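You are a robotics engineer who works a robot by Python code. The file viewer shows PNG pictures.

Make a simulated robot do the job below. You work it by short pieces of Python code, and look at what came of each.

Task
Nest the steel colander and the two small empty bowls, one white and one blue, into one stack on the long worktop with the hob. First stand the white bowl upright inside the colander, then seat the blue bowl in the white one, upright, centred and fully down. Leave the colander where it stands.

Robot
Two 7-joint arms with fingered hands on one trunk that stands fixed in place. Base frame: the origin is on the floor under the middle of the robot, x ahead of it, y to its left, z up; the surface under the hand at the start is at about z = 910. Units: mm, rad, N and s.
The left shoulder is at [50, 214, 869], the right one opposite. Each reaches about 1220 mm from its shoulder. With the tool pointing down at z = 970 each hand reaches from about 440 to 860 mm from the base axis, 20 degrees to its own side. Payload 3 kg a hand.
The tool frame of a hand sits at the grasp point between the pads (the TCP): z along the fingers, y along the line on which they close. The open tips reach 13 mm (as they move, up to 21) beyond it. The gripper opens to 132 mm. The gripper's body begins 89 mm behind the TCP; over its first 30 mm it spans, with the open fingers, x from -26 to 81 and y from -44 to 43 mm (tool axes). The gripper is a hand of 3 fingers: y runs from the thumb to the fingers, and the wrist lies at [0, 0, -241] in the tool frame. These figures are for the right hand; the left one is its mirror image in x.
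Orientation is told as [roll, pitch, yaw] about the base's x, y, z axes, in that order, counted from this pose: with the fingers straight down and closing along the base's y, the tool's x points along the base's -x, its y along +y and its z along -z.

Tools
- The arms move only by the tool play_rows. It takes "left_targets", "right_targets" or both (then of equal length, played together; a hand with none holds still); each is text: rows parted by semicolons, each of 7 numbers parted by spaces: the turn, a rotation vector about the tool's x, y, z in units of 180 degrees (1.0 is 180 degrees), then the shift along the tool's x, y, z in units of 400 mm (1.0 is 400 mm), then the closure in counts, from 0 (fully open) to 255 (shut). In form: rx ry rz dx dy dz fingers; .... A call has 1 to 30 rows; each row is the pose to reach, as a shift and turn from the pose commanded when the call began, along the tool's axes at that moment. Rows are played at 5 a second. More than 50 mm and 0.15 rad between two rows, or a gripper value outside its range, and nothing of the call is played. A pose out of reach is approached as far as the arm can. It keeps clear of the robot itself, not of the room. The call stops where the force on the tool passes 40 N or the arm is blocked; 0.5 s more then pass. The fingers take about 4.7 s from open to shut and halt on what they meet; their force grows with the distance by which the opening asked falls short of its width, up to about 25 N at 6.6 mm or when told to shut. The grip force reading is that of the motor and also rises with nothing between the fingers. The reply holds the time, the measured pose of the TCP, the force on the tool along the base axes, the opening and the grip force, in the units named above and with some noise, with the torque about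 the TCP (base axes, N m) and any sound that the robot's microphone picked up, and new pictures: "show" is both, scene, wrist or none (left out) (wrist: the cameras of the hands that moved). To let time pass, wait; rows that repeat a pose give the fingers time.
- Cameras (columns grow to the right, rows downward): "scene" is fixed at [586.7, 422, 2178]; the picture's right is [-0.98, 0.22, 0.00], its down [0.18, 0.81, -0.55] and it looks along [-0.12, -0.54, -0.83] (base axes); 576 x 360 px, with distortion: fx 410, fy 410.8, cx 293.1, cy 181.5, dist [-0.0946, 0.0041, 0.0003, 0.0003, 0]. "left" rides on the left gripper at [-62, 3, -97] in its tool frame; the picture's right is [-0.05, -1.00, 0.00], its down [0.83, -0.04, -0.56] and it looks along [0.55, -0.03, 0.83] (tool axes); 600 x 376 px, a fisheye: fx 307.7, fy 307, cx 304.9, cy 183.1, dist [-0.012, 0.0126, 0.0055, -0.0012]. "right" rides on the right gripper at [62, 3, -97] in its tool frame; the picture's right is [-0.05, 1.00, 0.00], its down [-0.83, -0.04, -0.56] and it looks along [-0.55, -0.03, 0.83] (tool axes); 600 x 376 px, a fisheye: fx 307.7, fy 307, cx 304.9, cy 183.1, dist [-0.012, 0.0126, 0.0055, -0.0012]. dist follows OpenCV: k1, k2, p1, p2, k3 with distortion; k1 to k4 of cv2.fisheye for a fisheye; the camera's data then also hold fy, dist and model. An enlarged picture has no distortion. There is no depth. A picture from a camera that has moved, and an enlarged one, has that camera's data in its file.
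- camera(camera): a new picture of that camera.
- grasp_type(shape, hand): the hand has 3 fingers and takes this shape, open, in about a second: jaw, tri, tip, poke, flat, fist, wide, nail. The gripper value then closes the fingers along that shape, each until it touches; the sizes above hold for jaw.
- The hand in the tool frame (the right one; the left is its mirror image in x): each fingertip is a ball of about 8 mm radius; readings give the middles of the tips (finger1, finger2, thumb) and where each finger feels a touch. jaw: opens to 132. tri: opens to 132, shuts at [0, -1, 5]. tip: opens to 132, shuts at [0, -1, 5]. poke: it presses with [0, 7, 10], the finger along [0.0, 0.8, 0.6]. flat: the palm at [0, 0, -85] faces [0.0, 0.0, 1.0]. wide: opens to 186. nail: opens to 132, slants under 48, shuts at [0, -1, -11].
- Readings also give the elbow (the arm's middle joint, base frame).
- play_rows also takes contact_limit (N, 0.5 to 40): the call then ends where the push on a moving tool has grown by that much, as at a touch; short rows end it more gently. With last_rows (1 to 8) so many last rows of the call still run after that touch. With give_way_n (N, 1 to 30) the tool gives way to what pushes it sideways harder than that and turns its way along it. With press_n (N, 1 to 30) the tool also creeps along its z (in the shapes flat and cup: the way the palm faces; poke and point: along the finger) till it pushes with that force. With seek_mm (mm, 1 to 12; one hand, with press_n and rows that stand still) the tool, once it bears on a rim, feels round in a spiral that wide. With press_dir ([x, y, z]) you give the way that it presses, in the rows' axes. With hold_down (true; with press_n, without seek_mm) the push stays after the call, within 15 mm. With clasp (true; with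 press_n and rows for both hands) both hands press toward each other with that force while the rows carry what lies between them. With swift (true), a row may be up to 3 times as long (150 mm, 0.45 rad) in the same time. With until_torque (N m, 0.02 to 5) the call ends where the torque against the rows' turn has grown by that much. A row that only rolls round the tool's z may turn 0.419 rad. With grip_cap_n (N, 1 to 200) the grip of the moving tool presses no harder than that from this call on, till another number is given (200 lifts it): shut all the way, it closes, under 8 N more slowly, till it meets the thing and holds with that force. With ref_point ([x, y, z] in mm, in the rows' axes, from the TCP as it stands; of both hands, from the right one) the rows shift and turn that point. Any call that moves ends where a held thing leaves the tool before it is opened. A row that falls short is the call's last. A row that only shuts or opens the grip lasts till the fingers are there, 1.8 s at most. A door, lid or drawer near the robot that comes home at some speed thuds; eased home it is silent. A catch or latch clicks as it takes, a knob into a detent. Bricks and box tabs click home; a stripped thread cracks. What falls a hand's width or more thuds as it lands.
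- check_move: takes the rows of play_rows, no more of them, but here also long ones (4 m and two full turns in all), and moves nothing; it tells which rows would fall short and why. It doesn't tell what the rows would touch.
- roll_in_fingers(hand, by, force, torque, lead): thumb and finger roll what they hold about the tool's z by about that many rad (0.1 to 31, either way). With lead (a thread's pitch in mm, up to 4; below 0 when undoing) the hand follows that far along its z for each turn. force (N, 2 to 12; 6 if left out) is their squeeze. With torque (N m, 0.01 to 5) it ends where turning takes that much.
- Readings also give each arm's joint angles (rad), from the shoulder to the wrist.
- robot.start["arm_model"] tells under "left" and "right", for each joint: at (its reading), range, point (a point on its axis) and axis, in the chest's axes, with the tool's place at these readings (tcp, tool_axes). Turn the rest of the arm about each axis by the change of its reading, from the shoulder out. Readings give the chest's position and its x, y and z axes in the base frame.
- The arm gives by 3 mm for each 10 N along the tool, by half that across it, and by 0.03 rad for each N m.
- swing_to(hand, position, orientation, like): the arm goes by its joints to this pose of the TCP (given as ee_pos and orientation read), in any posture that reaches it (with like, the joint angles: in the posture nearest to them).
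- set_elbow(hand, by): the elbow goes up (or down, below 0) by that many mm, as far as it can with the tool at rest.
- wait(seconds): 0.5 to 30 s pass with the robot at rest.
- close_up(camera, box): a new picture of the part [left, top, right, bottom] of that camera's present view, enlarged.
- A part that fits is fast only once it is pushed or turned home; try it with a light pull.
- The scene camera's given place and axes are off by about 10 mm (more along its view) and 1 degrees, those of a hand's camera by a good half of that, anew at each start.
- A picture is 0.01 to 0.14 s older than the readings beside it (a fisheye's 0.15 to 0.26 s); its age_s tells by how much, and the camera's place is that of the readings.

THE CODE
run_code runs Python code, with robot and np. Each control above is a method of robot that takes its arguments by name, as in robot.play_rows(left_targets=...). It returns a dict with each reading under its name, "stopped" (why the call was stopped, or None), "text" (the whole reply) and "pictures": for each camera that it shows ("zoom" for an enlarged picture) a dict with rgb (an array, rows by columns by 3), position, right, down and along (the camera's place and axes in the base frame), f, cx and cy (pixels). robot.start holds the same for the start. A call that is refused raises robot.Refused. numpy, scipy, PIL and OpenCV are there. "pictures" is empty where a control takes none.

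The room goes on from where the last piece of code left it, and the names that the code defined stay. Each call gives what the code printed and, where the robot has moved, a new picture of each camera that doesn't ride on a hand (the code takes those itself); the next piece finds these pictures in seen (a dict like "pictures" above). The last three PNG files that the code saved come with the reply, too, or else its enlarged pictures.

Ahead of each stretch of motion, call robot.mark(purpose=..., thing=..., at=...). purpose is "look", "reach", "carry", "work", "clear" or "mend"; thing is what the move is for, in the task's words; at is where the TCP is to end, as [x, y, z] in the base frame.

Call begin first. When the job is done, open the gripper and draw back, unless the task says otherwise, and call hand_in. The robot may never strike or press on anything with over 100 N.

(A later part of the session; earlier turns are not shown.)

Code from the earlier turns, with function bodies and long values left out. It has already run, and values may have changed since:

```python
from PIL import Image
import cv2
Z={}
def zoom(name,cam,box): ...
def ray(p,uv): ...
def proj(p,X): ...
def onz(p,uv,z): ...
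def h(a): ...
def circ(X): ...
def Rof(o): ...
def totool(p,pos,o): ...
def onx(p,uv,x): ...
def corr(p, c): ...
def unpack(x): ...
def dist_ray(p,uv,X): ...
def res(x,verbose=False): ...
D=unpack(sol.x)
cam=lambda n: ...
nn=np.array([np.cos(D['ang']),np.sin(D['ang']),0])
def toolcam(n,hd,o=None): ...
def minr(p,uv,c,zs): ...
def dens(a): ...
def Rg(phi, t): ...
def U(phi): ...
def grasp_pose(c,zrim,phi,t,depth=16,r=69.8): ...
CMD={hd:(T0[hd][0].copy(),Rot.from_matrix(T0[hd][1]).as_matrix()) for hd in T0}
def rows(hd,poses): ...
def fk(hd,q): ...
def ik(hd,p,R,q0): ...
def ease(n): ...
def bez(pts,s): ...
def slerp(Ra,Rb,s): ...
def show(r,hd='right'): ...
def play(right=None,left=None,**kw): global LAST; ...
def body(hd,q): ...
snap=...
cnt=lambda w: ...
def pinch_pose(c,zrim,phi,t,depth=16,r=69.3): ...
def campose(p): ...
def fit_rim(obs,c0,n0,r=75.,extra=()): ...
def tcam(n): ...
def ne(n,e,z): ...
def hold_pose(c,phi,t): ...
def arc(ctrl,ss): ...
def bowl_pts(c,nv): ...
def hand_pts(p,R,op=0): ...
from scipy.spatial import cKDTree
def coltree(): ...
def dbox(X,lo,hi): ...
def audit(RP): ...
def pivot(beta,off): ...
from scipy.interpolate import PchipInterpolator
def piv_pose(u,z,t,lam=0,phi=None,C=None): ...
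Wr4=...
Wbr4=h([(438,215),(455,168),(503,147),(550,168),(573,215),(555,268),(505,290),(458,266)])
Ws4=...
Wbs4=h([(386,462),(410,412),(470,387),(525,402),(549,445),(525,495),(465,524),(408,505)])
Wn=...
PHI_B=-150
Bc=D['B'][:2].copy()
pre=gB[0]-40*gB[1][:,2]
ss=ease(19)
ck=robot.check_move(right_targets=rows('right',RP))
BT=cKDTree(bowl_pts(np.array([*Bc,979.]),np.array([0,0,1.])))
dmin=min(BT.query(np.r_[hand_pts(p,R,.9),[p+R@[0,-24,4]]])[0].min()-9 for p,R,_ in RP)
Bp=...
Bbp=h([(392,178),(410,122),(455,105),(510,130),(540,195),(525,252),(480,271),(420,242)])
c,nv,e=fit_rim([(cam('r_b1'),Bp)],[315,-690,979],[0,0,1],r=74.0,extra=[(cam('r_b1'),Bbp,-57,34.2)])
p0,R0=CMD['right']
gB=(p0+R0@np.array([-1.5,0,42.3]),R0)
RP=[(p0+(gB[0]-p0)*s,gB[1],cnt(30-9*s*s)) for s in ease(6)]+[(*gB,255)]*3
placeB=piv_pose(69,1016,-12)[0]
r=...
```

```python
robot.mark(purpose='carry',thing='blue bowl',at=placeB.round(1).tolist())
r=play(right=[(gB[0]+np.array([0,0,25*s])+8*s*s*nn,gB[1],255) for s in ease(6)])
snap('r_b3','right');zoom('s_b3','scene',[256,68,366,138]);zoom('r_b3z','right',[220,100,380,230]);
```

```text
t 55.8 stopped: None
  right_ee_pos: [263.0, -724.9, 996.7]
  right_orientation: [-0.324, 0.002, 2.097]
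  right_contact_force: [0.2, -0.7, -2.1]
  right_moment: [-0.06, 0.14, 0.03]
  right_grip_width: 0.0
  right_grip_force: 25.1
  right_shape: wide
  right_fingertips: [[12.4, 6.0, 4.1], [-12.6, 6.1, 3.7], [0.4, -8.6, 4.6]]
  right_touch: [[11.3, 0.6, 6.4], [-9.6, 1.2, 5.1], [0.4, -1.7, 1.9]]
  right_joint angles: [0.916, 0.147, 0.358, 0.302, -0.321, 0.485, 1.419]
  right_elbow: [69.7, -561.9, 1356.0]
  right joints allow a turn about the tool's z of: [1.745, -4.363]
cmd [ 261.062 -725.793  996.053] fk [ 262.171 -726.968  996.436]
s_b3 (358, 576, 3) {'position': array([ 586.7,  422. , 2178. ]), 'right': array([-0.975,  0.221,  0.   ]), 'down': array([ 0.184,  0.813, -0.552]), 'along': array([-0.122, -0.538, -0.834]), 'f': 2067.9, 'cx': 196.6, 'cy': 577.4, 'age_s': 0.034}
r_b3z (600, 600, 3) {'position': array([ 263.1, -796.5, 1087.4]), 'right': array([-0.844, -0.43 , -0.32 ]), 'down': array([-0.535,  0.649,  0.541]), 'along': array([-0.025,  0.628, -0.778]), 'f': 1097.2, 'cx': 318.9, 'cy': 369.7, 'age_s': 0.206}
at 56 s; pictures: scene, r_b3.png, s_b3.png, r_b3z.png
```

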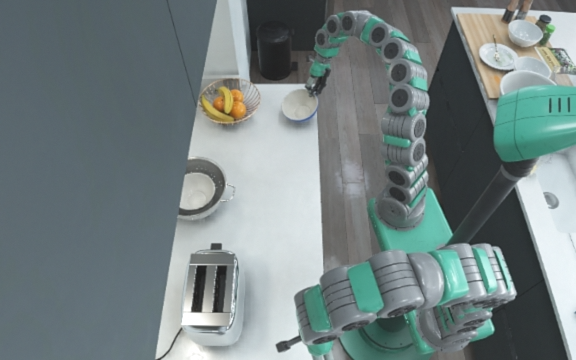

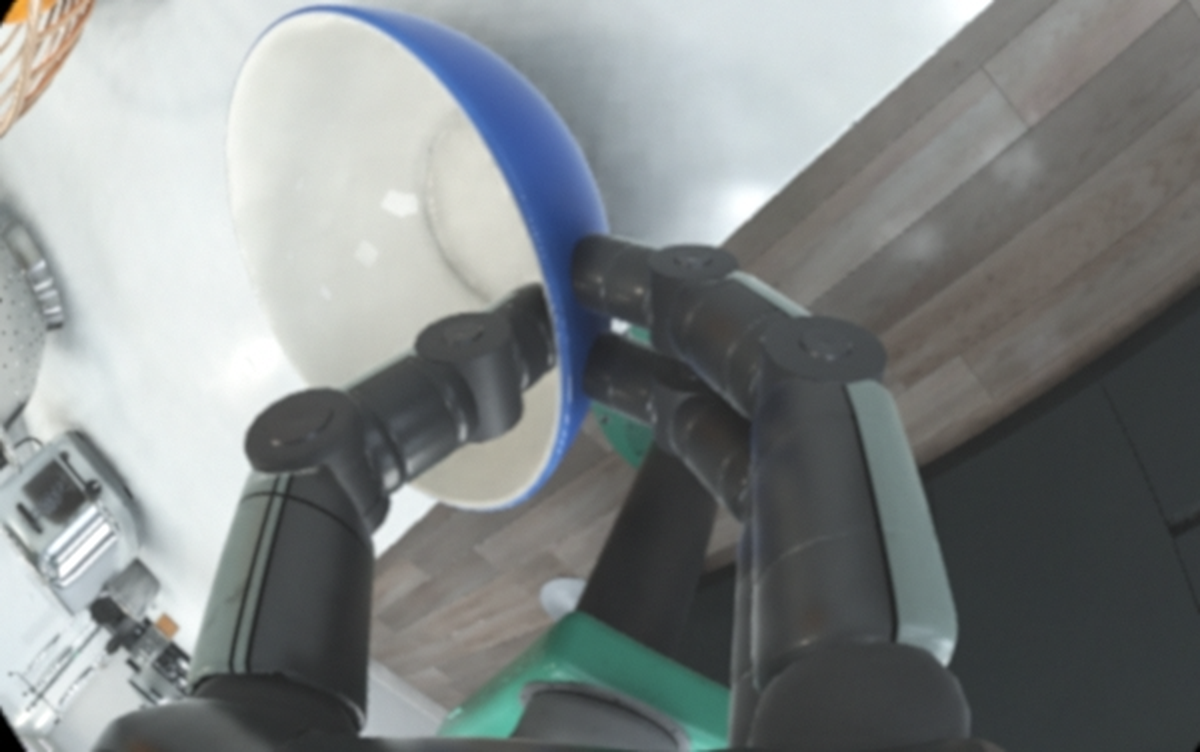

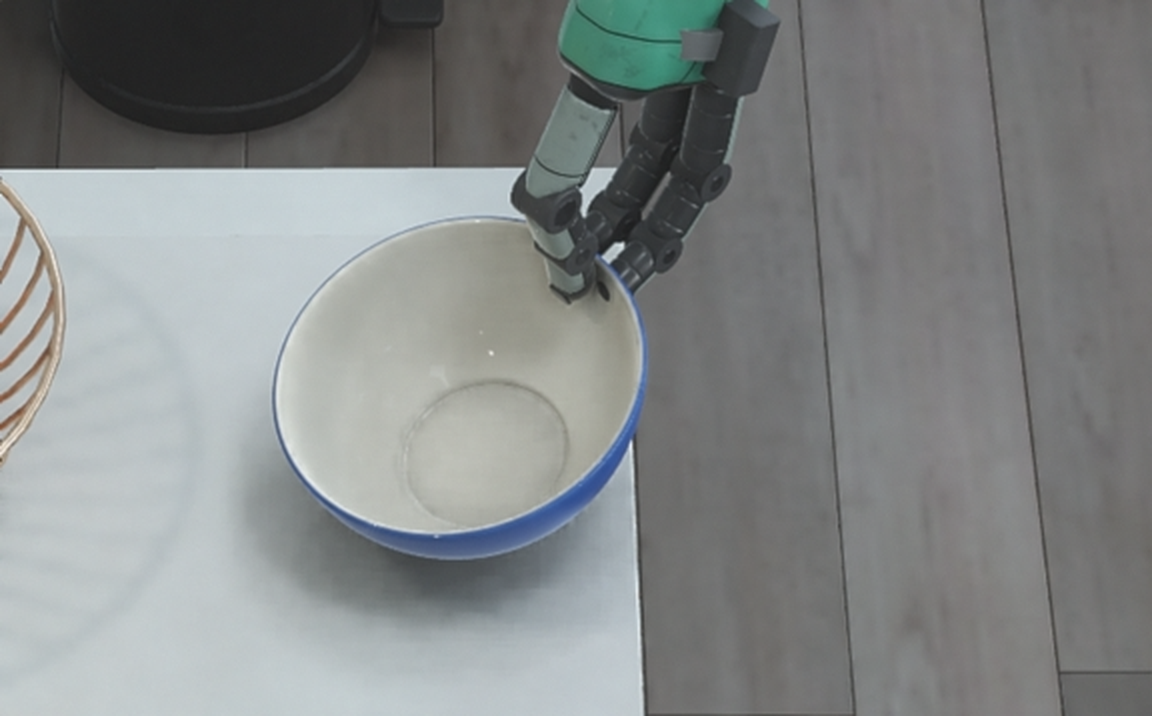

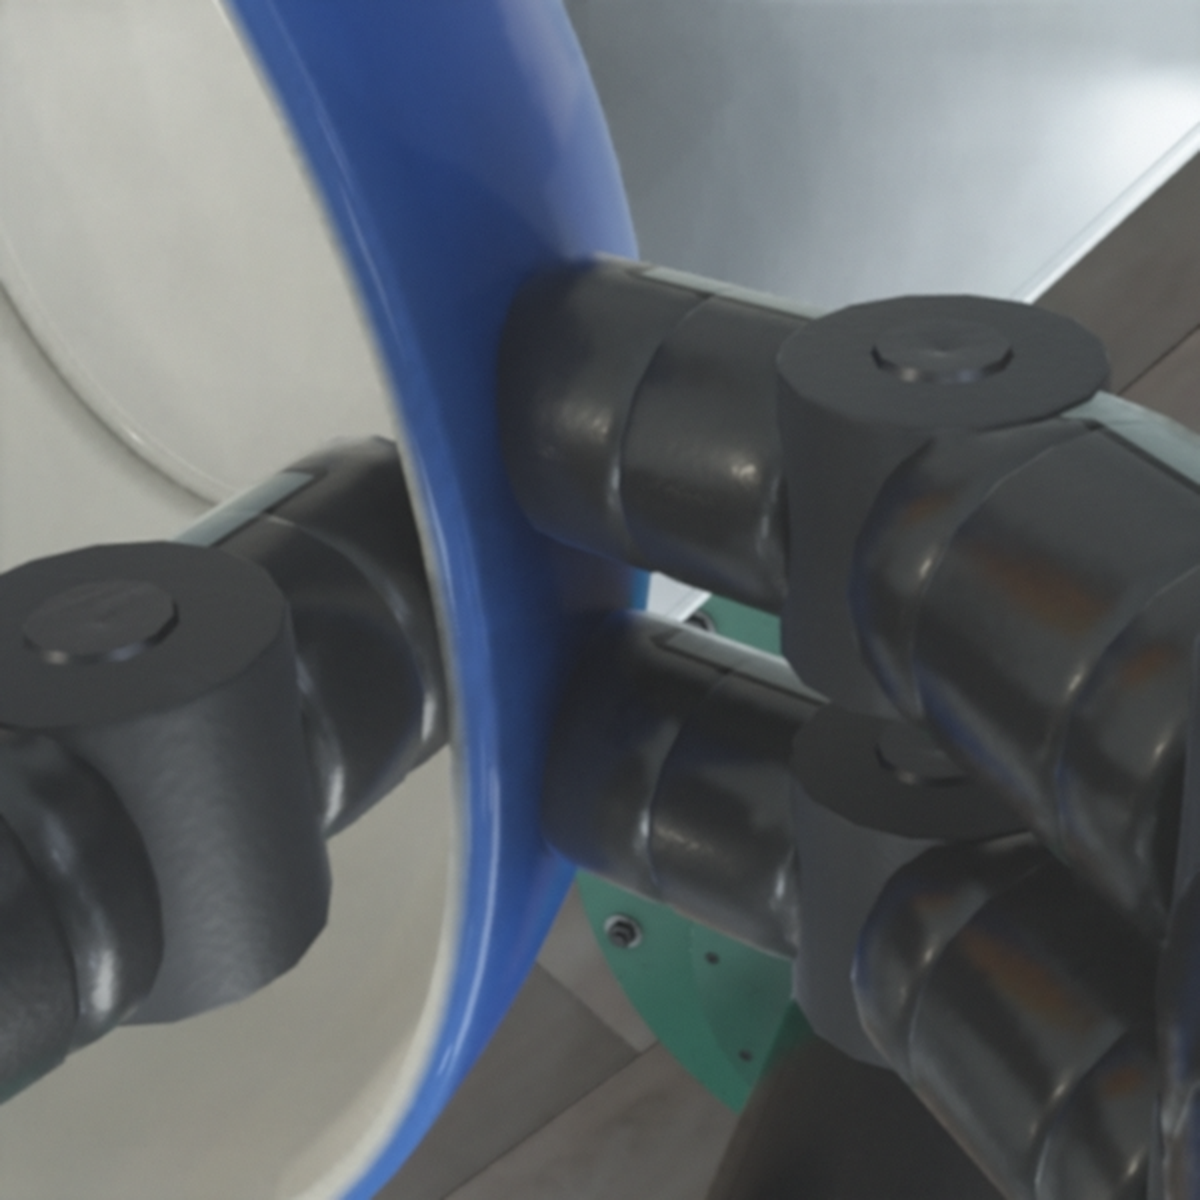

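```python
def inhand(n,uv,r=74.0):
    c,nv,e=fit_rim([(tcam(n),uv)],[0,-68,25],[0,-.5,-.85],r=r);v=np.array([0,0,5.])-c
    pos,R=campose(Z[n]);low=bowl_pts(pos+R@c,R@nv)[:,2].min()
    print(n,c,nv,'rms %.2f tilt %.1f depth %.1f u %.1f lowest %.1f'%(e,np.degrees(np.arctan2(-nv[1],-nv[2])),-v@nv,np.linalg.norm(v-(v@nv)*nv),low),'world',pos+R@c,R@nv)
    return c,nv
inhand('r_b2',h([(142,185),(157,95),(205,35),(280,10),(360,28),(440,85),(505,165),(552,265),(572,370),(562,450),(525,503),(460,526),(395,517),(190,335),(155,260)]))
cH,nH=inhand('r_b3',h([(226,150),(238,78),(272,28),(322,11),(385,35),(450,100),(505,185),(545,285),(561,390),(552,460),(525,497),(485,509),(425,491),(270,325),(238,240)]))
```

```text
r_b2 [  0.728 -68.921  16.483] [-0.014 -0.338 -0.941] rms 0.38 tilt 19.8 depth 12.5 u 68.7 lowest 909.1 world [ 315.441 -690.208  978.018] [0.011 0.023 1.   ]
r_b3 [ -1.764 -64.038  33.272] [-0.001 -0.546 -0.838] rms 0.31 tilt 33.1 depth 11.3 u 69.1 lowest 910.1 world [ 322.127 -688.553  985.449] [0.215 0.125 0.969]
at 56 s; pictures: none, as the robot has not moved
```

```python
p0,R0=CMD['right'];pv=p0+R0@[0,0,5.]
RP=[]
for s in ease(7):
    R=Rg(PHI_B,-(19+16*s));RP.append((pv+np.array([0,0,22*s])+25*s*s*U(25)-R@[0,0,5.],R,255))
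robot.mark(purpose='carry',thing='blue bowl',at=placeB.round(1).tolist())
r=play(right=RP)
snap('r_b4','right');zoom('s_b4','scene',[256,68,366,138]);
```

```text
t 57.7 stopped: None
  right_ee_pos: [284.0, -715.3, 1018.5]
  right_orientation: [-0.607, -0.001, 2.094]
  right_contact_force: [-0.3, -0.8, -3.2]
  right_moment: [-0.13, 0.22, -0.01]
  right_grip_width: 0.0
  right_grip_force: 25.3
  right_shape: wide
  right_fingertips: [[12.4, 6.0, 4.1], [-12.6, 6.1, 3.7], [0.4, -8.6, 4.6]]
  right_touch: [[10.0, 0.7, 7.8], [-8.5, 3.2, 9.6], [1.1, -2.7, 2.5]]
  right_joint angles: [0.845, 0.154, 0.463, 0.255, -0.213, 0.541, 1.325]
  right_elbow: [40.8, -576.2, 1328.4]
  right joints allow a turn about the tool's z of: [1.745, -4.363]
cmd [ 282.645 -715.847 1017.421] fk [ 283.497 -715.929 1016.904]
s_b4 (358, 576, 3) {'position': array([ 586.7,  422. , 2178. ]), 'right': array([-0.975,  0.221,  0.   ]), 'down': array([ 0.184,  0.813, -0.552]), 'along': array([-0.122, -0.538, -0.834]), 'f': 2067.9, 'cx': 196.6, 'cy': 577.4, 'age_s': 0.054}
at 58 s; pictures: scene, r_b4.png, s_b4.png
```

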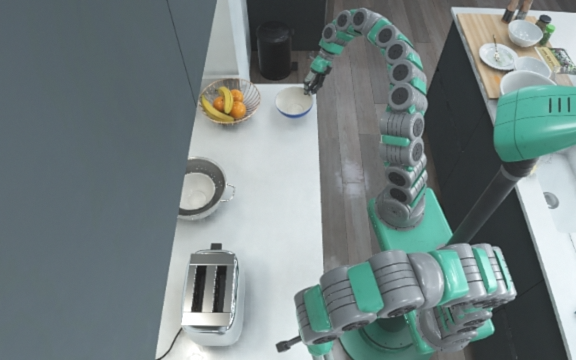

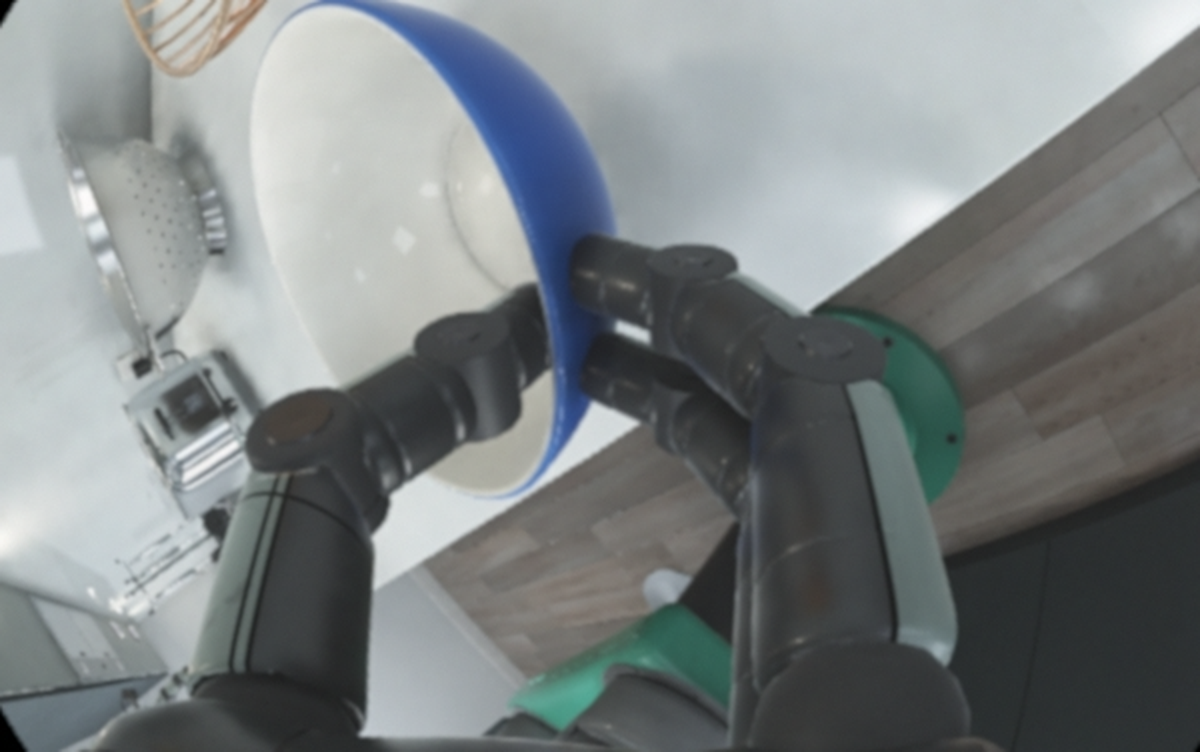

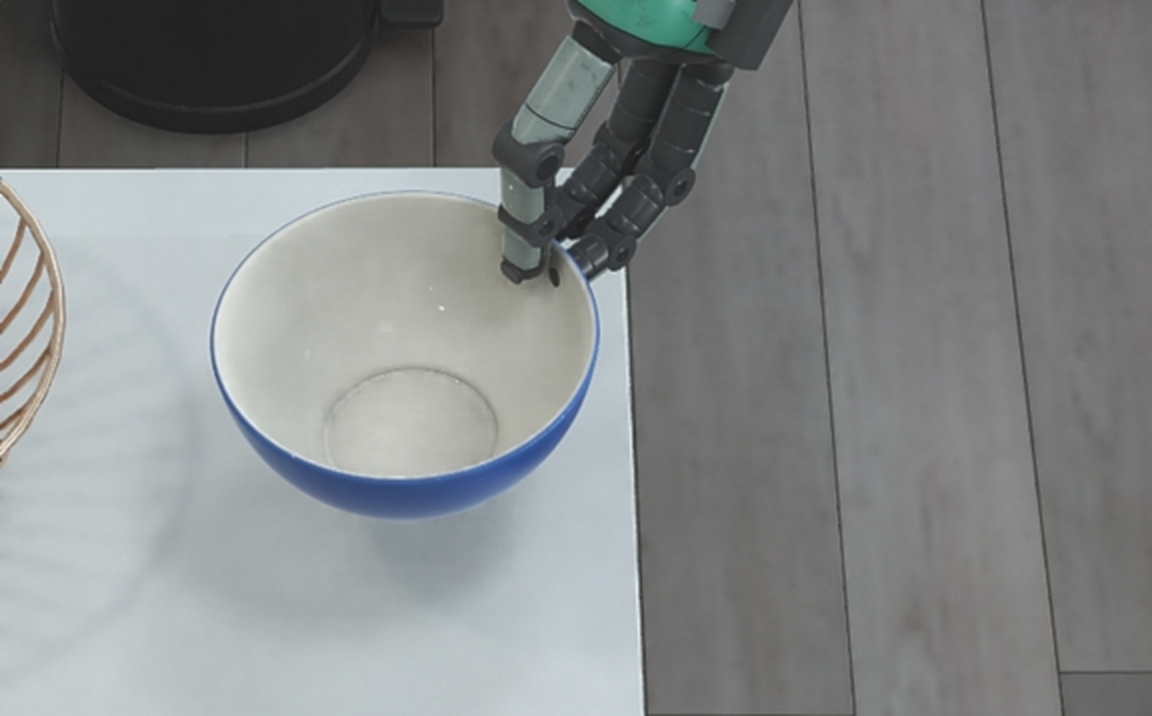

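```python
cH,nH=inhand('r_b4',h([(250,140),(260,70),(290,22),(335,5),(395,33),(455,98),(505,185),(541,290),(555,390),(546,455),(523,487),(490,497),(432,477),(330,382),(290,310),(260,220)]))
c0=CMD['right'][0]+CMD['right'][1]@cH
PHI=-140
c1=np.array([Wn[0],Wn[1],1080.])-18*U(PHI)
ctrl=[c0,c0+[40,40,90],ne(620,-380,1150),c1+[-30,-25,100],c1]
ss=ease(24)
RP=[(*hold_pose(c,PHI_B+(PHI-PHI_B)*s,35),255) for c,s in zip(arc(ctrl,ss),ss)]
audit(RP)
print([round(np.linalg.norm((p+R@cH)[:2]-[594,-763])-128-75) for p,R,_ in RP])
print(robot.check_move(right_targets=rows('right',RP))['text'])
```

```text
r_b4 [ -0.893 -62.528  39.473] [ 0.002 -0.602 -0.798] rms 0.38 tilt 37.0 depth 10.2 u 70.7 lowest 953.3 world [ 346.72  -678.302 1022.774] [0.034 0.019 0.999]
[ 284. -715. 1020.] bowl-col 331 hand-col 472 toaster 553 cab 405 ik 0.0 q6 0.54
[ 288. -711. 1027.] bowl-col 325 hand-col 466 toaster 548 cab 399 ik 0.0 q6 0.54
[ 294. -705. 1037.] bowl-col 316 hand-col 457 toaster 540 cab 390 ik 0.0 q6 0.55
[ 305. -696. 1050.] bowl-col 303 hand-col 444 toaster 527 cab 378 ik 0.0 q6 0.55
[ 318. -684. 1063.] bowl-col 285 hand-col 426 toaster 510 cab 362 ik 0.0 q6 0.55
[ 336. -669. 1076.] bowl-col 264 hand-col 404 toaster 489 cab 344 ik 0.0 q6 0.54
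[ 356. -651. 1088.] bowl-col 240 hand-col 379 toaster 466 cab 324 ik 0.0 q6 0.54
[ 379. -633. 1100.] bowl-col 213 hand-col 351 toaster 440 cab 302 ik 0.0 q6 0.53
[ 405. -612. 1110.] bowl-col 185 hand-col 321 toaster 413 cab 278 ik 0.0 q6 0.52
[ 433. -591. 1118.] bowl-col 156 hand-col 289 toaster 385 cab 253 ik 0.0 q6 0.52
[ 462. -570. 1126.] bowl-col 127 hand-col 257 toaster 357 cab 227 ik 0.0 q6 0.51
[ 492. -549. 1132.] bowl-col 99 hand-col 224 toaster 330 cab 200 ik 0.0 q6 0.50
[ 522. -528. 1136.] bowl-col 74 hand-col 192 toaster 302 cab 174 ik 0.0 q6 0.49
[ 552. -507. 1138.] bowl-col 47 hand-col 162 toaster 276 cab 148 ik 0.0 q6 0.49
[ 582. -487. 1139.] bowl-col 37 hand-col 134 toaster 250 cab 123 ik 0.0 q6 0.48
[ 611. -469. 1138.] bowl-col 37 hand-col 109 toaster 225 cab 100 ik 0.0 q6 0.48
[ 638. -452. 1134.] bowl-col 34 hand-col 90 toaster 202 cab 81 ik 0.0 q6 0.48
[ 663. -436. 1129.] bowl-col 31 hand-col 76 toaster 181 cab 67 ik 0.0 q6 0.47
[ 684. -423. 1120.] bowl-col 42 hand-col 67 toaster 163 cab 60 ik 0.0 q6 0.47
[ 701. -412. 1110.] bowl-col 52 hand-col 59 toaster 149 cab 61 ik 0.0 q6 0.47
[ 713. -405. 1098.] bowl-col 47 hand-col 51 toaster 140 cab 65 ik 0.0 q6 0.46
[ 720. -400. 1087.] bowl-col 35 hand-col 43 toaster 135 cab 65 ik 0.0 q6 0.45
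[ 724. -397. 1079.] bowl-col 27 hand-col 37 toaster 132 cab 67 ik 0.0 q6 0.45
[ 725. -397. 1076.] bowl-col 24 hand-col 35 toaster 131 cab 68 ik 0.0 q6 0.44
[58, 56, 52, 47, 41, 34, 29, 26, 27, 33, 43, 58, 76, 98, 121, 145, 169, 191, 211, 228, 240, 247, 251, 252]
every row is in reach
right fingertips at the last pose, as now bent (base frame): [[732.0, -408.0, 1070.0], [716.0, -389.0, 1070.0], [733.0, -391.0, 1078.0]]
at 58 s; pictures: scene
```

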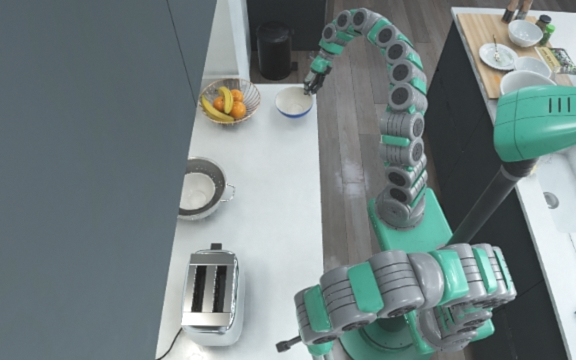

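```python
zoom('r_cr0','right',[200,100,340,260])
r=robot.wait(seconds=1.5);show(r)
zoom('r_cr1','right',[200,100,340,260])
def bluemask(p):
    a=p['rgb'].astype(float);return np.clip((a[...,2]-a[...,0]-15)/30,0,1).astype(np.float32)
m0,m1=bluemask(Z['r_cr0']),bluemask(Z['r_cr1'])
for y in [50,150,300,450,520]:
    print(y,[np.where(m[y]>.5)[0][[0,-1]] for m in (m0,m1)])
print([np.where(m[400:,250:400].max(1)>.5)[0][-1] for m in (m0,m1)])
```

```text
r_cr0 (600, 600, 3) {'position': array([ 264. , -798.5, 1097.5]), 'right': array([-0.736, -0.366, -0.57 ]), 'down': array([-0.66 ,  0.579,  0.48 ]), 'along': array([ 0.154,  0.729, -0.667]), 'f': 1076.9, 'cx': 433.1, 'cy': 312.1, 'age_s': 0.193}
t 59.2 stopped: None
  right_ee_pos: [284.3, -715.4, 1018.8]
  right_orientation: [-0.61, 0.001, 2.095]
  right_contact_force: [-0.5, 0.2, -2.8]
  right_mean force: [0.01, -0.13, -3.31]
  right_moment: [-0.14, 0.24, 0.0]
  right_grip_width: 0.0
  right_grip_force: 24.4
  right_shape: wide
  right_fingertips: [[12.4, 6.0, 4.1], [-12.2, 7.0, 4.9], [0.4, -8.6, 4.6]]
  right_touch: [[10.4, 1.4, 8.2], [-8.6, 3.6, 9.6], [1.4, -3.0, 2.4]]
  right_joint angles: [0.843, 0.154, 0.464, 0.253, -0.209, 0.543, 1.323]
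  right_elbow: [39.7, -579.4, 1325.1]
r_cr1 (600, 600, 3) {'position': array([ 264.7, -799.4, 1096.9]), 'right': array([-0.733, -0.364, -0.575]), 'down': array([-0.662,  0.577,  0.479]), 'along': array([ 0.157,  0.731, -0.664]), 'f': 1076.9, 'cx': 433.1, 'cy': 312.1, 'age_s': 0.196}
50 [array([272, 445]), array([272, 447])]
150 [array([306, 359]), array([307, 360])]
300 [array([336, 386]), array([337, 386])]
450 [array([325, 359]), array([326, 360])]
520 [array([285, 302]), array([286, 303])]
[np.int64(150), np.int64(149)]
at 59 s; pictures: scene, r_cr0.png, r_cr1.png
```

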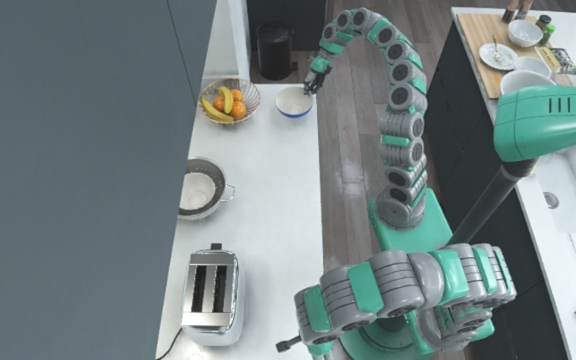

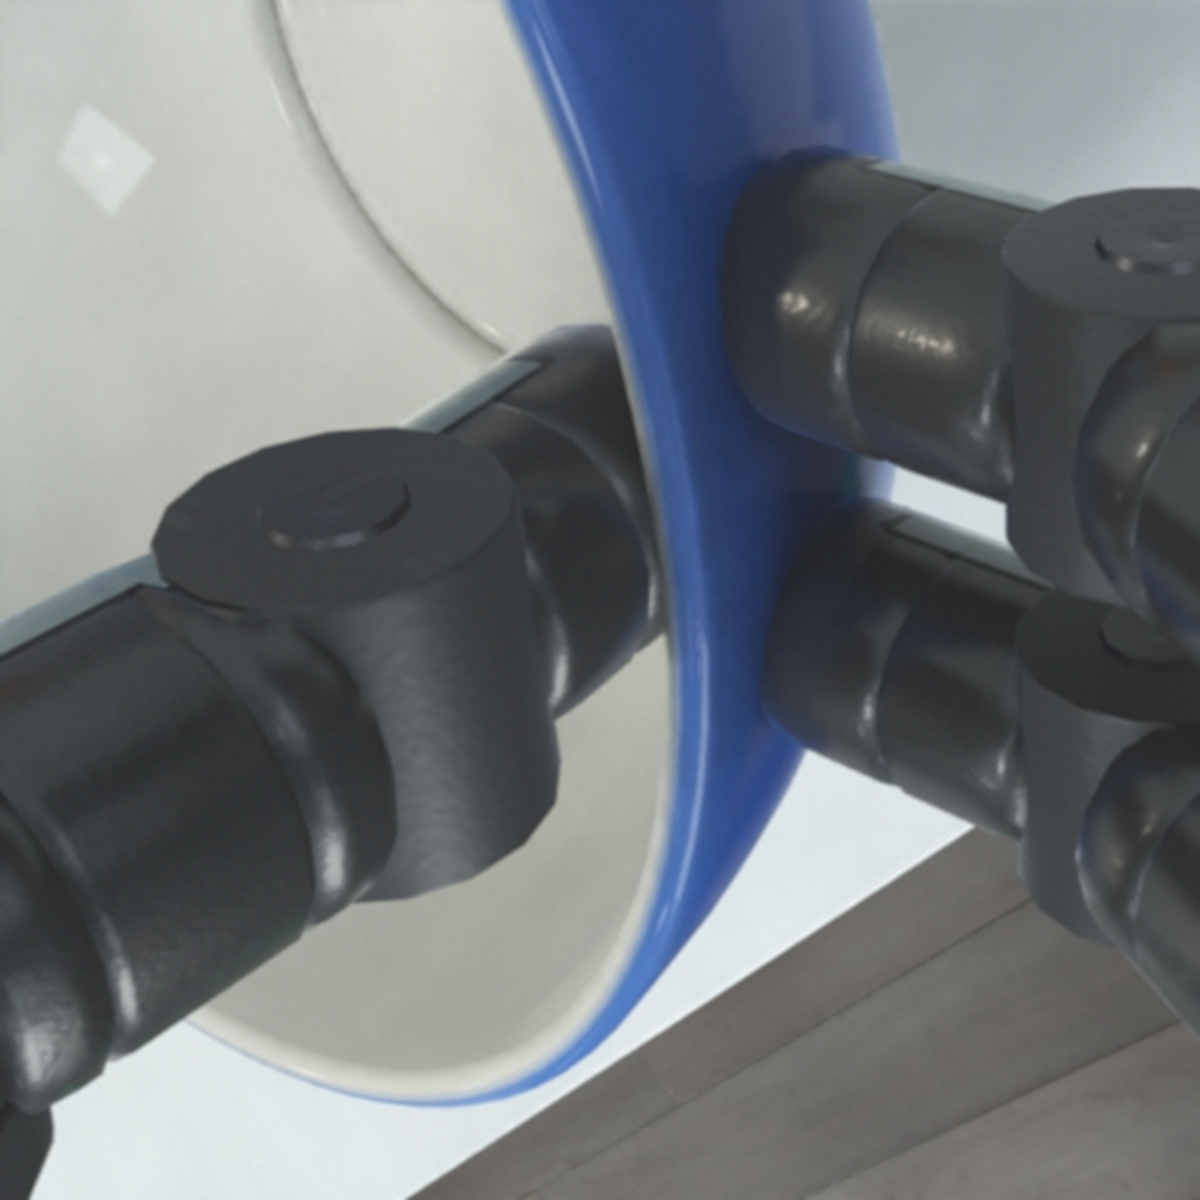

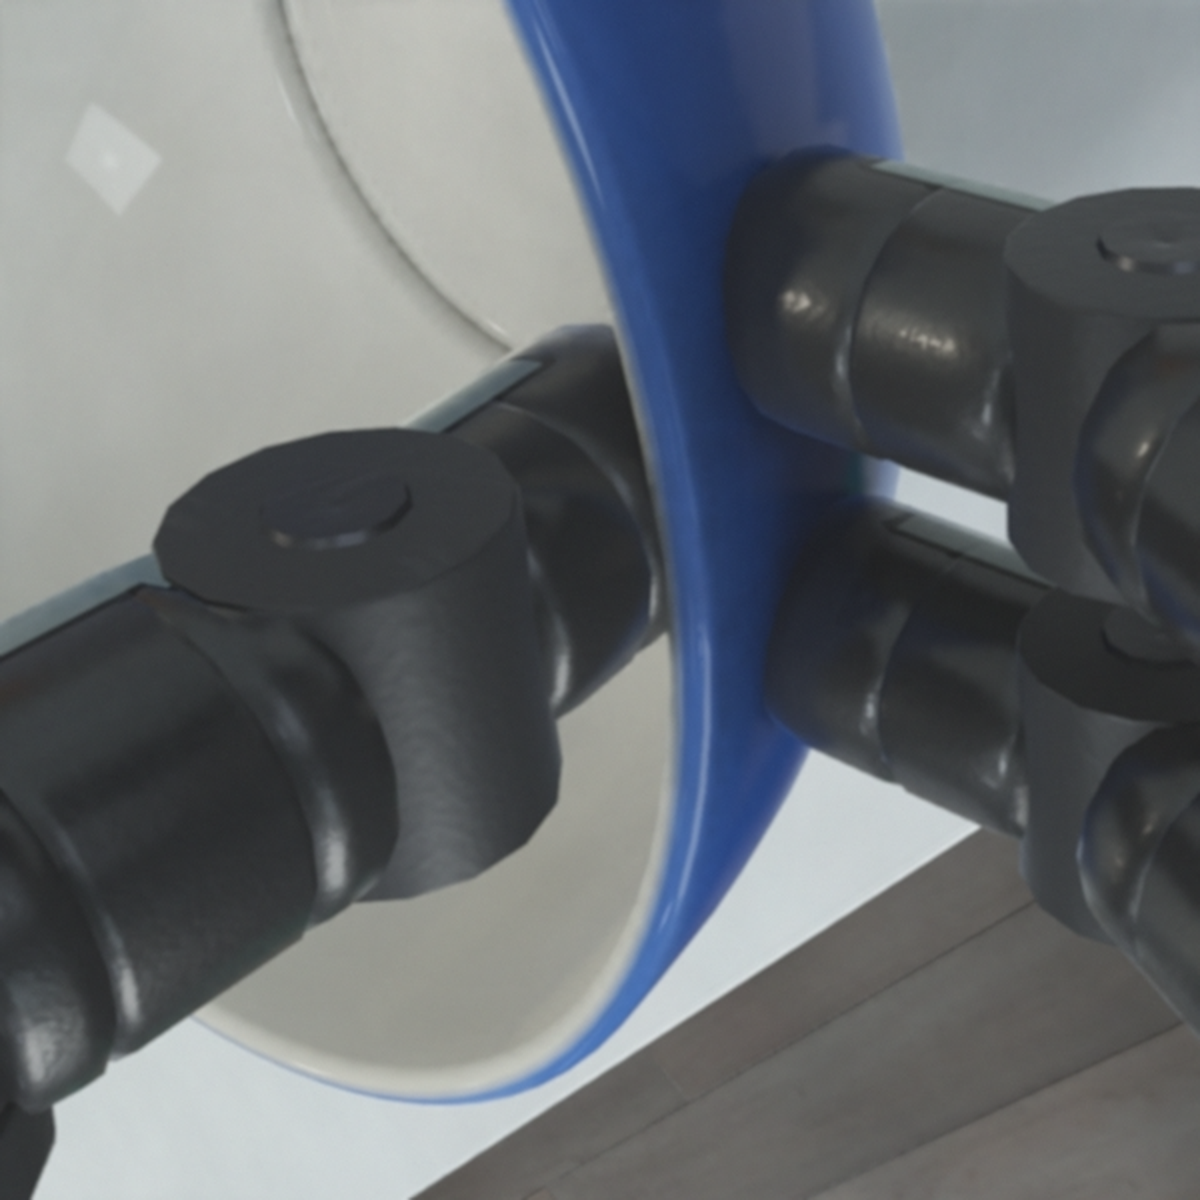

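```python
robot.mark(purpose='carry',thing='blue bowl',at=placeB.round(1).tolist())
r=play(right=RP)
snap('r_d1','right');zoom('s_d1','scene',[150,135,280,230]);
```

```text
t 64.4 stopped: None
  right_ee_pos: [726.4, -397.8, 1076.8]
  right_orientation: [-0.609, 0.002, 2.267]
  right_contact_force: [0.5, -0.6, -3.6]
  right_moment: [-0.15, 0.17, 0.03]
  right_grip_width: 0.0
  right_grip_force: 25.0
  right_shape: wide
  right_fingertips: [[12.4, 6.0, 4.1], [-12.0, 7.0, 4.9], [0.4, -8.6, 4.6]]
  right_touch: [[10.0, 2.0, 7.9], [-9.2, 3.6, 10.0], [0.7, -3.3, 1.7]]
  right_joint angles: [0.288, 0.202, 0.169, 0.253, 0.304, 0.424, 1.868]
  right_elbow: [371.3, -418.2, 1368.4]
  right joints allow a turn about the tool's z of: [1.222, -4.887]
cmd [ 724.86  -396.785 1076.469] fk [ 727.562 -399.101 1080.361]
s_d1 (358, 576, 3) {'position': array([ 586.7,  422. , 2178. ]), 'right': array([-0.975,  0.221,  0.   ]), 'down': array([ 0.184,  0.813, -0.552]), 'along': array([-0.122, -0.538, -0.834]), 'f': 1529.0, 'cx': 582.8, 'cy': 175.5, 'age_s': 0.032}
at 64 s; pictures: scene, r_d1.png, s_d1.png
```

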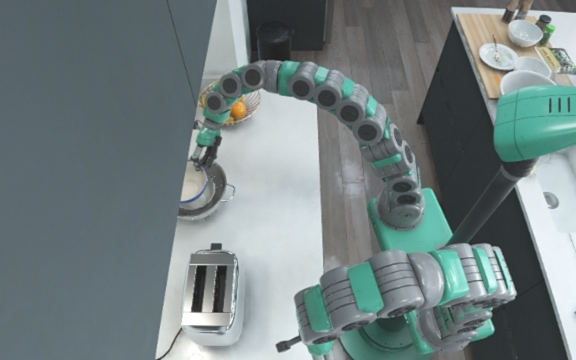

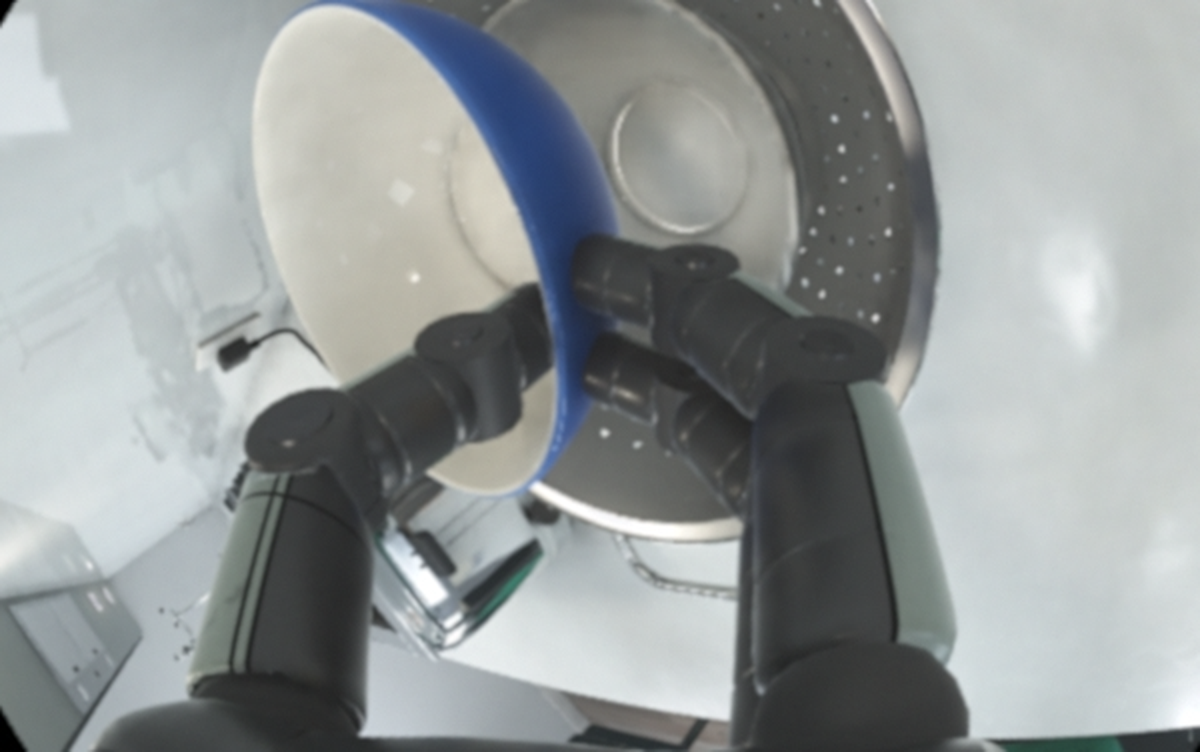

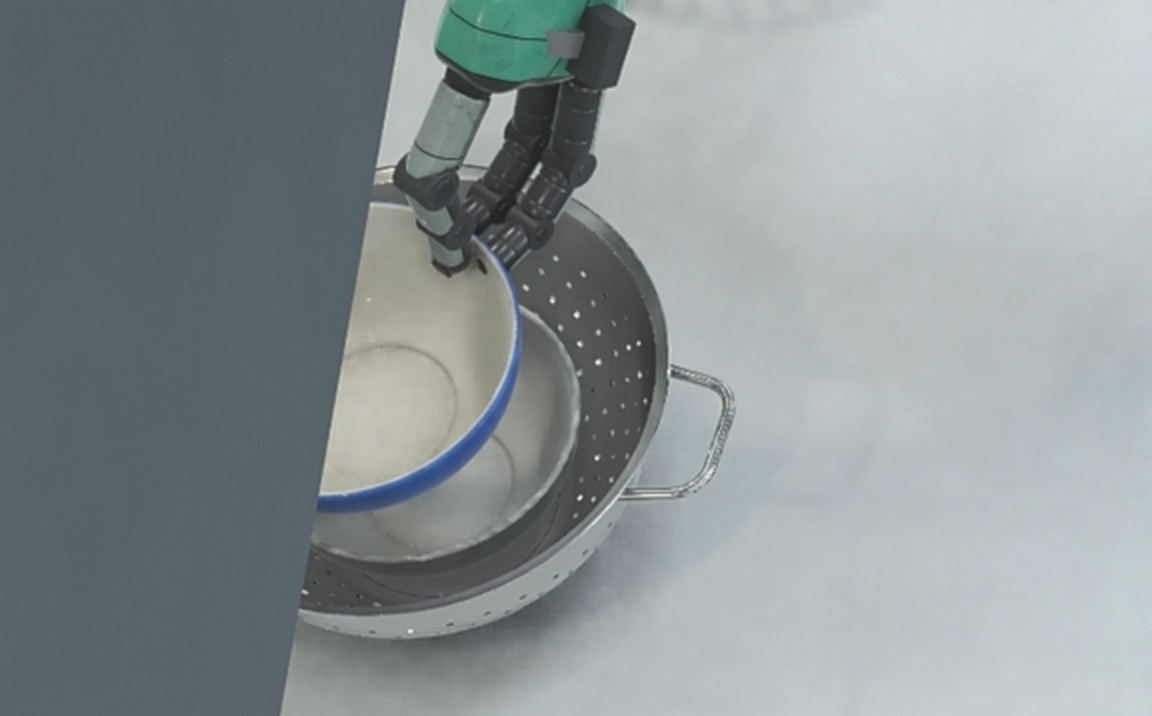

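```python
cH,nH=inhand('r_d1',h([(252,140),(261,72),(290,24),(335,6),(395,33),(455,98),(506,185),(542,290),(556,390),(548,453),(525,485),(492,495),(432,474),(335,383),(293,310),(263,220)]))
print(circ(onz(cam('r_d1'),h([(483,28),(515,0),(668,0),(720,35),(765,100),(793,175),(799,235),(786,290)]),1002)),circ(onz(cam('r_d1'),h([(612,150),(630,98),(670,80),(718,105),(747,165),(730,218),(690,234),(638,207)]),945)))
print(circ(onz(cam('r_d1'),h([(870,0),(915,90),(938,200),(935,300),(900,410),(738,540),(660,539),(590,522),(530,493)]),1035.5)))
print(campose(Z['r_d1'])[0]-CMD['right'][0])
Cc=np.array([766.8,-360.8,1035.]);CT=coltree()
for u,z in [(55,1046),(57,1037),(59,1030),(61,1025),(64,1019),(67,1014),(70,1014),(70,1010),(70,1005)]:
    tm=[]
    for op in [0,.4]:
        for t in np.arange(40,-40,-1):
            if all(CT.query(hand_pts(*piv_pose(u,z,tt,C=Wn),op))[0].min()-9>=2.5 for tt in (t,t-8,t-16,t-24)): break
        tm.append(int(t))
    print(u,z,tm)
for phi in [-140,-130,-120]:
    print(phi,[ik('right',*piv_pose(69,1010,t,phi=phi,C=Wn),np.array(LAST['right_joint angles']))[0][5].round(3) for t in (-5,-10,-15,-20)])
```

```text
r_d1 [ -1.137 -62.191  40.338] [-0.005 -0.606 -0.796] rms 0.35 tilt 37.3 depth 9.6 u 70.9 lowest 1010.1 world [ 781.424 -349.819 1079.708] [0.028 0.032 0.999]
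[ 765.2 -363.6   74.     0.3] [ 764.5 -365.8   32.     0.8]
[ 766.1 -362.9  119.3    0.4]
[ 0.466 -1.441  0.812]
55 1046 [40, 40]
57 1037 [33, 27]
59 1030 [24, 17]
61 1025 [16, 9]
64 1019 [7, -1]
67 1014 [-1, -9]
70 1014 [-6, -14]
70 1010 [-8, -16]
70 1005 [-10, -17]
-140 [np.float64(0.615), np.float64(0.658), np.float64(0.681), np.float64(0.681)]
-130 [np.float64(0.62), np.float64(0.652), np.float64(0.681), np.float64(0.681)]
-120 [np.float64(0.627), np.float64(0.646), np.float64(0.666), np.float64(0.681)]
at 64 s; pictures: none, as the robot has not moved
```

```python
Wn=np.array([766.5,-360.8,1002.])
p0,R0=CMD['right'];pv0=p0+R0@[0,0,5.]
u0=(pv0-Wn)@U(PHI);lat=(pv0-Wn)@U(PHI+90);print(u0,lat,pv0)
F=PchipInterpolator([0,.45,.77,1],np.array([(u0,pv0[2],35),(55,1046,32),(59,1030,20),(63,1021,7)]))
RP=[]
for s in 0.6*ease(13)+0.4*np.arange(1,14)/13:
    p,R=piv_pose(*F(s),C=Wn);RP.append((p+(lat+(1.0-lat)*s)*U(PHI+90),R,255))
cl=[round(CT.query(hand_pts(p,R))[0].min()-9,1) for p,R,_ in RP];print(cl)
ck=robot.check_move(right_targets=rows('right',RP));print(ck['text'])
if 'fall short' not in ck['text'] and min(cl)>3:
    robot.mark(purpose='carry',thing='blue bowl',at=piv_pose(69,1011,-10,C=Wn)[0].round(1).tolist())
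    r=play(right=RP,contact_limit=8)
    snap('r_d2','right');zoom('s_d2','scene',[160,150,256,225])
```

```text
52.16103197970111 0.7997898133595154 [ 727.056 -394.941 1072.374]
[np.float64(32.3), np.float64(29.1), np.float64(25.1), np.float64(20.8), np.float64(16.4), np.float64(11.9), np.float64(8.4), np.float64(6.2), np.float64(4.8), np.float64(3.9), np.float64(3.7), np.float64(3.8), np.float64(4.0)]
every row is in reach
right fingertips at the last pose, as now bent (base frame): [[723.0, -415.0, 1022.0], [707.0, -397.0, 1021.0], [726.0, -397.0, 1024.0]]
t 67.7 stopped: None
  right_ee_pos: [719.7, -402.1, 1028.3]
  right_orientation: [-0.127, 0.005, 2.268]
  right_contact_force: [-0.4, -0.6, -1.7]
  right_moment: [-0.02, 0.01, 0.0]
  right_grip_width: 0.2
  right_grip_force: 24.6
  right_shape: wide
  right_fingertips: [[11.3, 6.6, 4.7], [-12.0, 7.0, 4.9], [-0.5, -5.6, 2.0]]
  right_touch: [[11.2, 2.3, 3.4], [-9.8, 1.7, 4.4], [1.2, 0.0, 2.4]]
  right_joint angles: [0.368, 0.265, -0.026, 0.168, 0.143, 0.534, 2.124]
  right_elbow: [453.3, -351.2, 1344.4]
  right joints allow a turn about the tool's z of: [0.873, -5.061]
cmd [ 718.415 -402.453 1025.963] fk [ 718.978 -402.351 1029.149]
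s_d2 (358, 576, 3) {'position': array([ 586.7,  422. , 2178. ]), 'right': array([-0.975,  0.221,  0.   ]), 'down': array([ 0.184,  0.813, -0.552]), 'along': array([-0.122, -0.538, -0.834]), 'f': 1942.2, 'cx': 694.7, 'cy': 150.4, 'age_s': 0.028}
at 68 s; pictures: scene, r_d2.png, s_d2.png
```

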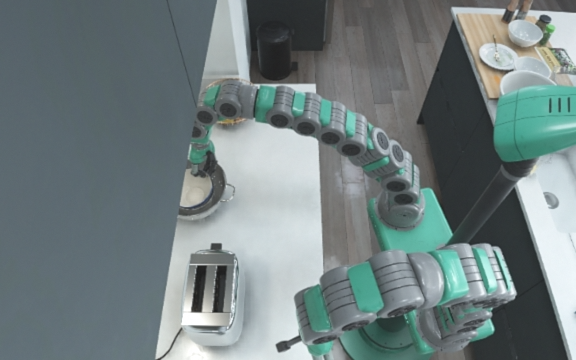

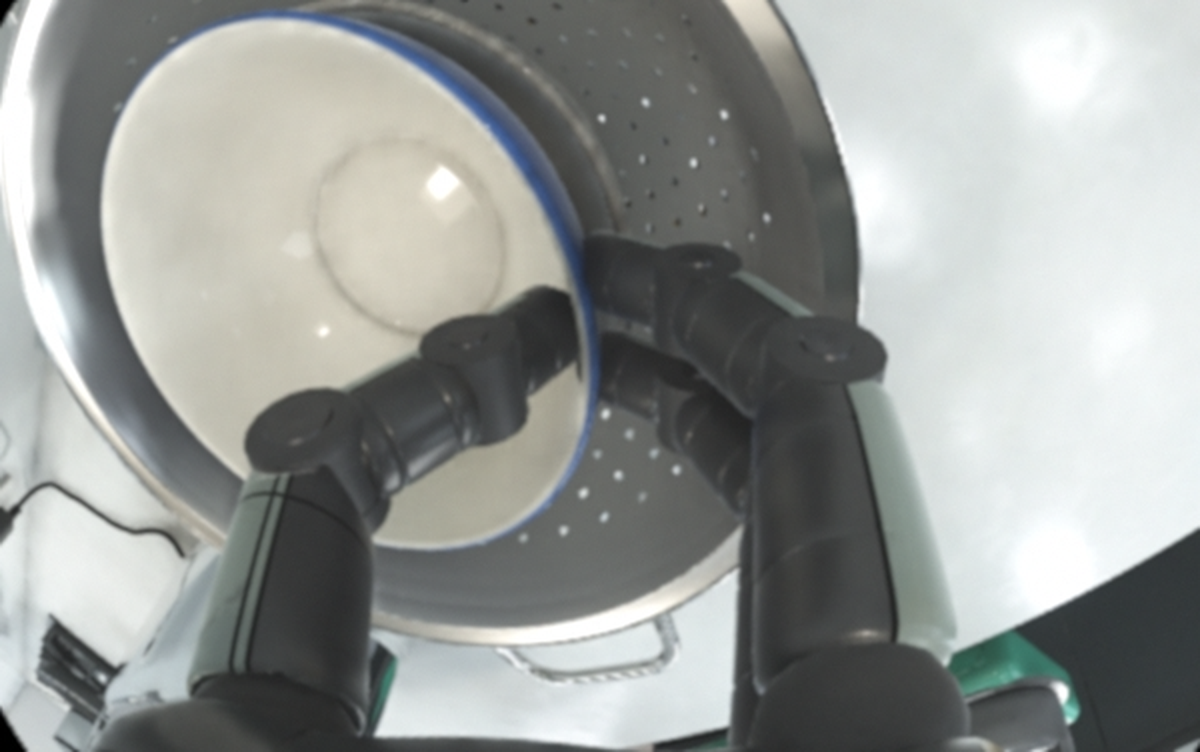

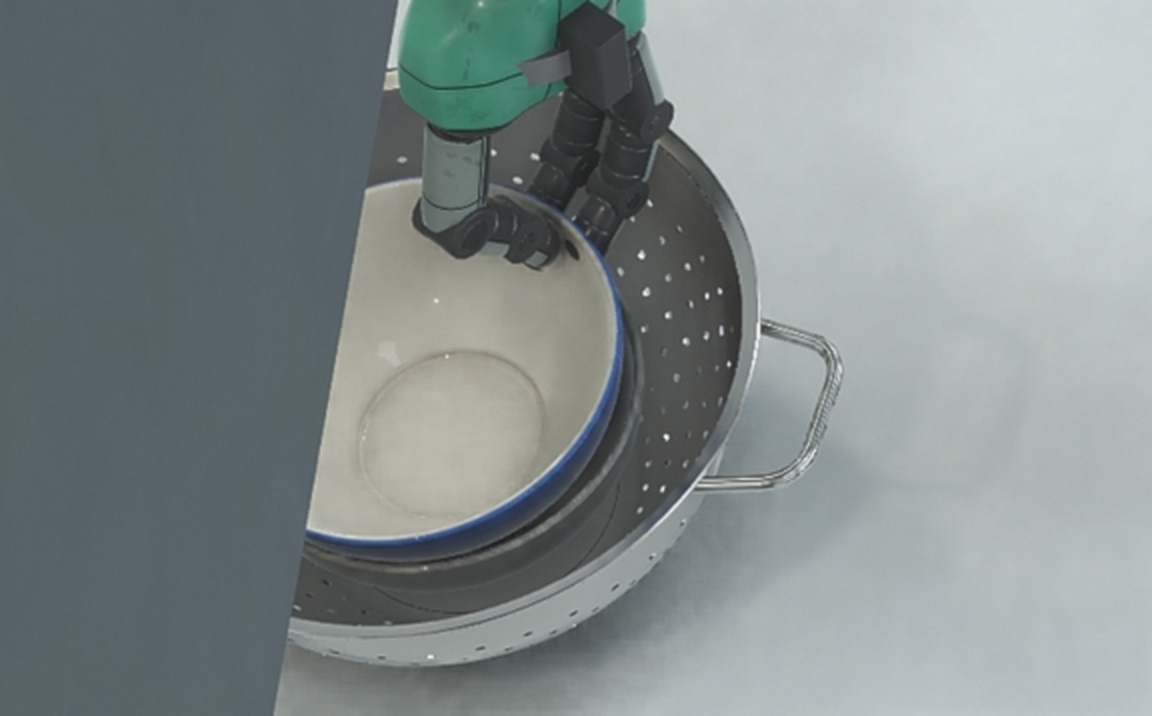

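```python
def rep(nm,c,nv,e):
    print(nm,c,'u %.1f lat %.1f'%((c-Wn)@U(PHI),(c-Wn)@U(PHI+90)),'tilt pinch-side-high %.1f lateral %.1f rms %.2f'%(np.degrees(np.arcsin(-nv@U(PHI))),np.degrees(np.arcsin(-nv@U(PHI+90))),e))
Br=h([(102,205),(125,108),(185,42),(275,16),(370,40),(450,92),(520,170),(570,265),(590,365),(578,450),(535,512),(460,546),(380,544),(240,475),(175,405),(122,310)])
Bbr=h([(316,225),(340,162),(400,138),(470,175),(504,255),(492,303),(420,333),(350,300)])
Bs=h([(366,187),(420,178),(500,184),(560,215),(605,270),(617,340),(590,420),(535,482),(460,525),(380,538),(310,527)])
Bbs=h([(359,440),(390,380),(460,350),(520,372),(544,420),(515,485),(445,518),(380,495)])
inhand('r_d2',Br)
rep('blue r',*fit_rim([(cam('r_d2'),Br)],[770,-358,1028],[0,0,1],r=74,extra=[(cam('r_d2'),Bbr,-57,34.2)]))
rep('blue both',*fit_rim([(cam('r_d2'),Br),(cam('s_d2'),Bs)],[770,-358,1028],[0,0,1],r=74,extra=[(cam('r_d2'),Bbr,-57,34.2),(cam('s_d2'),Bbs,-57,34.2)]))
Wr=h([(340,4),(410,10),(480,37),(545,85),(595,150),(620,215)]);Ws=h([(305,548),(385,567),(470,555),(550,510),(612,445),(638,375),(630,315)])
print('white',np.linalg.norm(onz(cam('r_d2'),Wr,1002)[:,:2]-Wn[:2],axis=1),np.linalg.norm(onz(cam('s_d2'),Ws,1002)[:,:2]-Wn[:2],axis=1),np.linalg.norm(onz(cam('s_c4'),Ws4,1002)[:,:2]-Wn[:2],axis=1))
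print(campose(Z['r_d2'])[0]-CMD['right'][0])
```

```text
r_d2 [ -0.808 -68.701   6.773] [ 0.006 -0.197 -0.98 ] rms 0.16 tilt 11.4 depth 11.8 u 67.7 lowest 959.0 world [ 771.536 -357.67  1029.593] [0.055 0.047 0.997]
blue r [ 771.367 -357.668 1029.504] u -5.7 lat 0.7 tilt pinch-side-high 4.3 lateral 0.0 rms 0.46
blue both [ 771.907 -358.247 1029.415] u -5.8 lat 1.5 tilt pinch-side-high 4.1 lateral -0.9 rms 0.71
white [74.799 74.293 74.096 74.107 73.871 72.958] [76.164 74.212 71.748 68.339 68.862 70.676 71.687] [73.267 73.576 72.974 72.562 72.125 72.71  73.657 74.269 74.379 75.115 75.437 75.153]
[ 0.707 -0.11   1.68 ]
at 68 s; pictures: none, as the robot has not moved
```

```python
def overlay(n,circles,out,sc=2,gam=.7,crop=None):
    p=cam(n);a=(255*(p['rgb']/255.)**gam).astype(np.uint8);a=cv2.resize(a,None,fx=sc,fy=sc,interpolation=cv2.INTER_CUBIC)
    for c,r,col in circles:
        t_=np.linspace(0,2*np.pi,48,endpoint=False);X=np.array(c)+r*np.c_[np.cos(t_),np.sin(t_),0*t_]
        for u,v in (proj(p,X)+.5)*sc-.5:
            if abs(u)<5000 and abs(v)<5000: cv2.circle(a,(int(round(u)),int(round(v))),2,col,-1)
    Image.fromarray(a).save(out)
overlay('s_d2',[([767.8,-360.6,1001],74,(255,0,0))],'ov1.png')
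zoom('r_d2z','right',[130,0,330,130])
overlay('r_d2z',[(Wn,74,(255,0,0))],'ov2.png')
```

```text
r_d2z (600, 600, 3) {'position': array([ 746.8, -459.4, 1123.9]), 'right': array([-0.792, -0.597, -0.127]), 'down': array([-0.556,  0.622,  0.551]), 'along': array([-0.25 ,  0.507, -0.825]), 'f': 714.8, 'cx': 533.1, 'cy': 642.1, 'age_s': 0.201}
at 68 s; pictures: ov1.png, r_d2z.png, ov2.png
```

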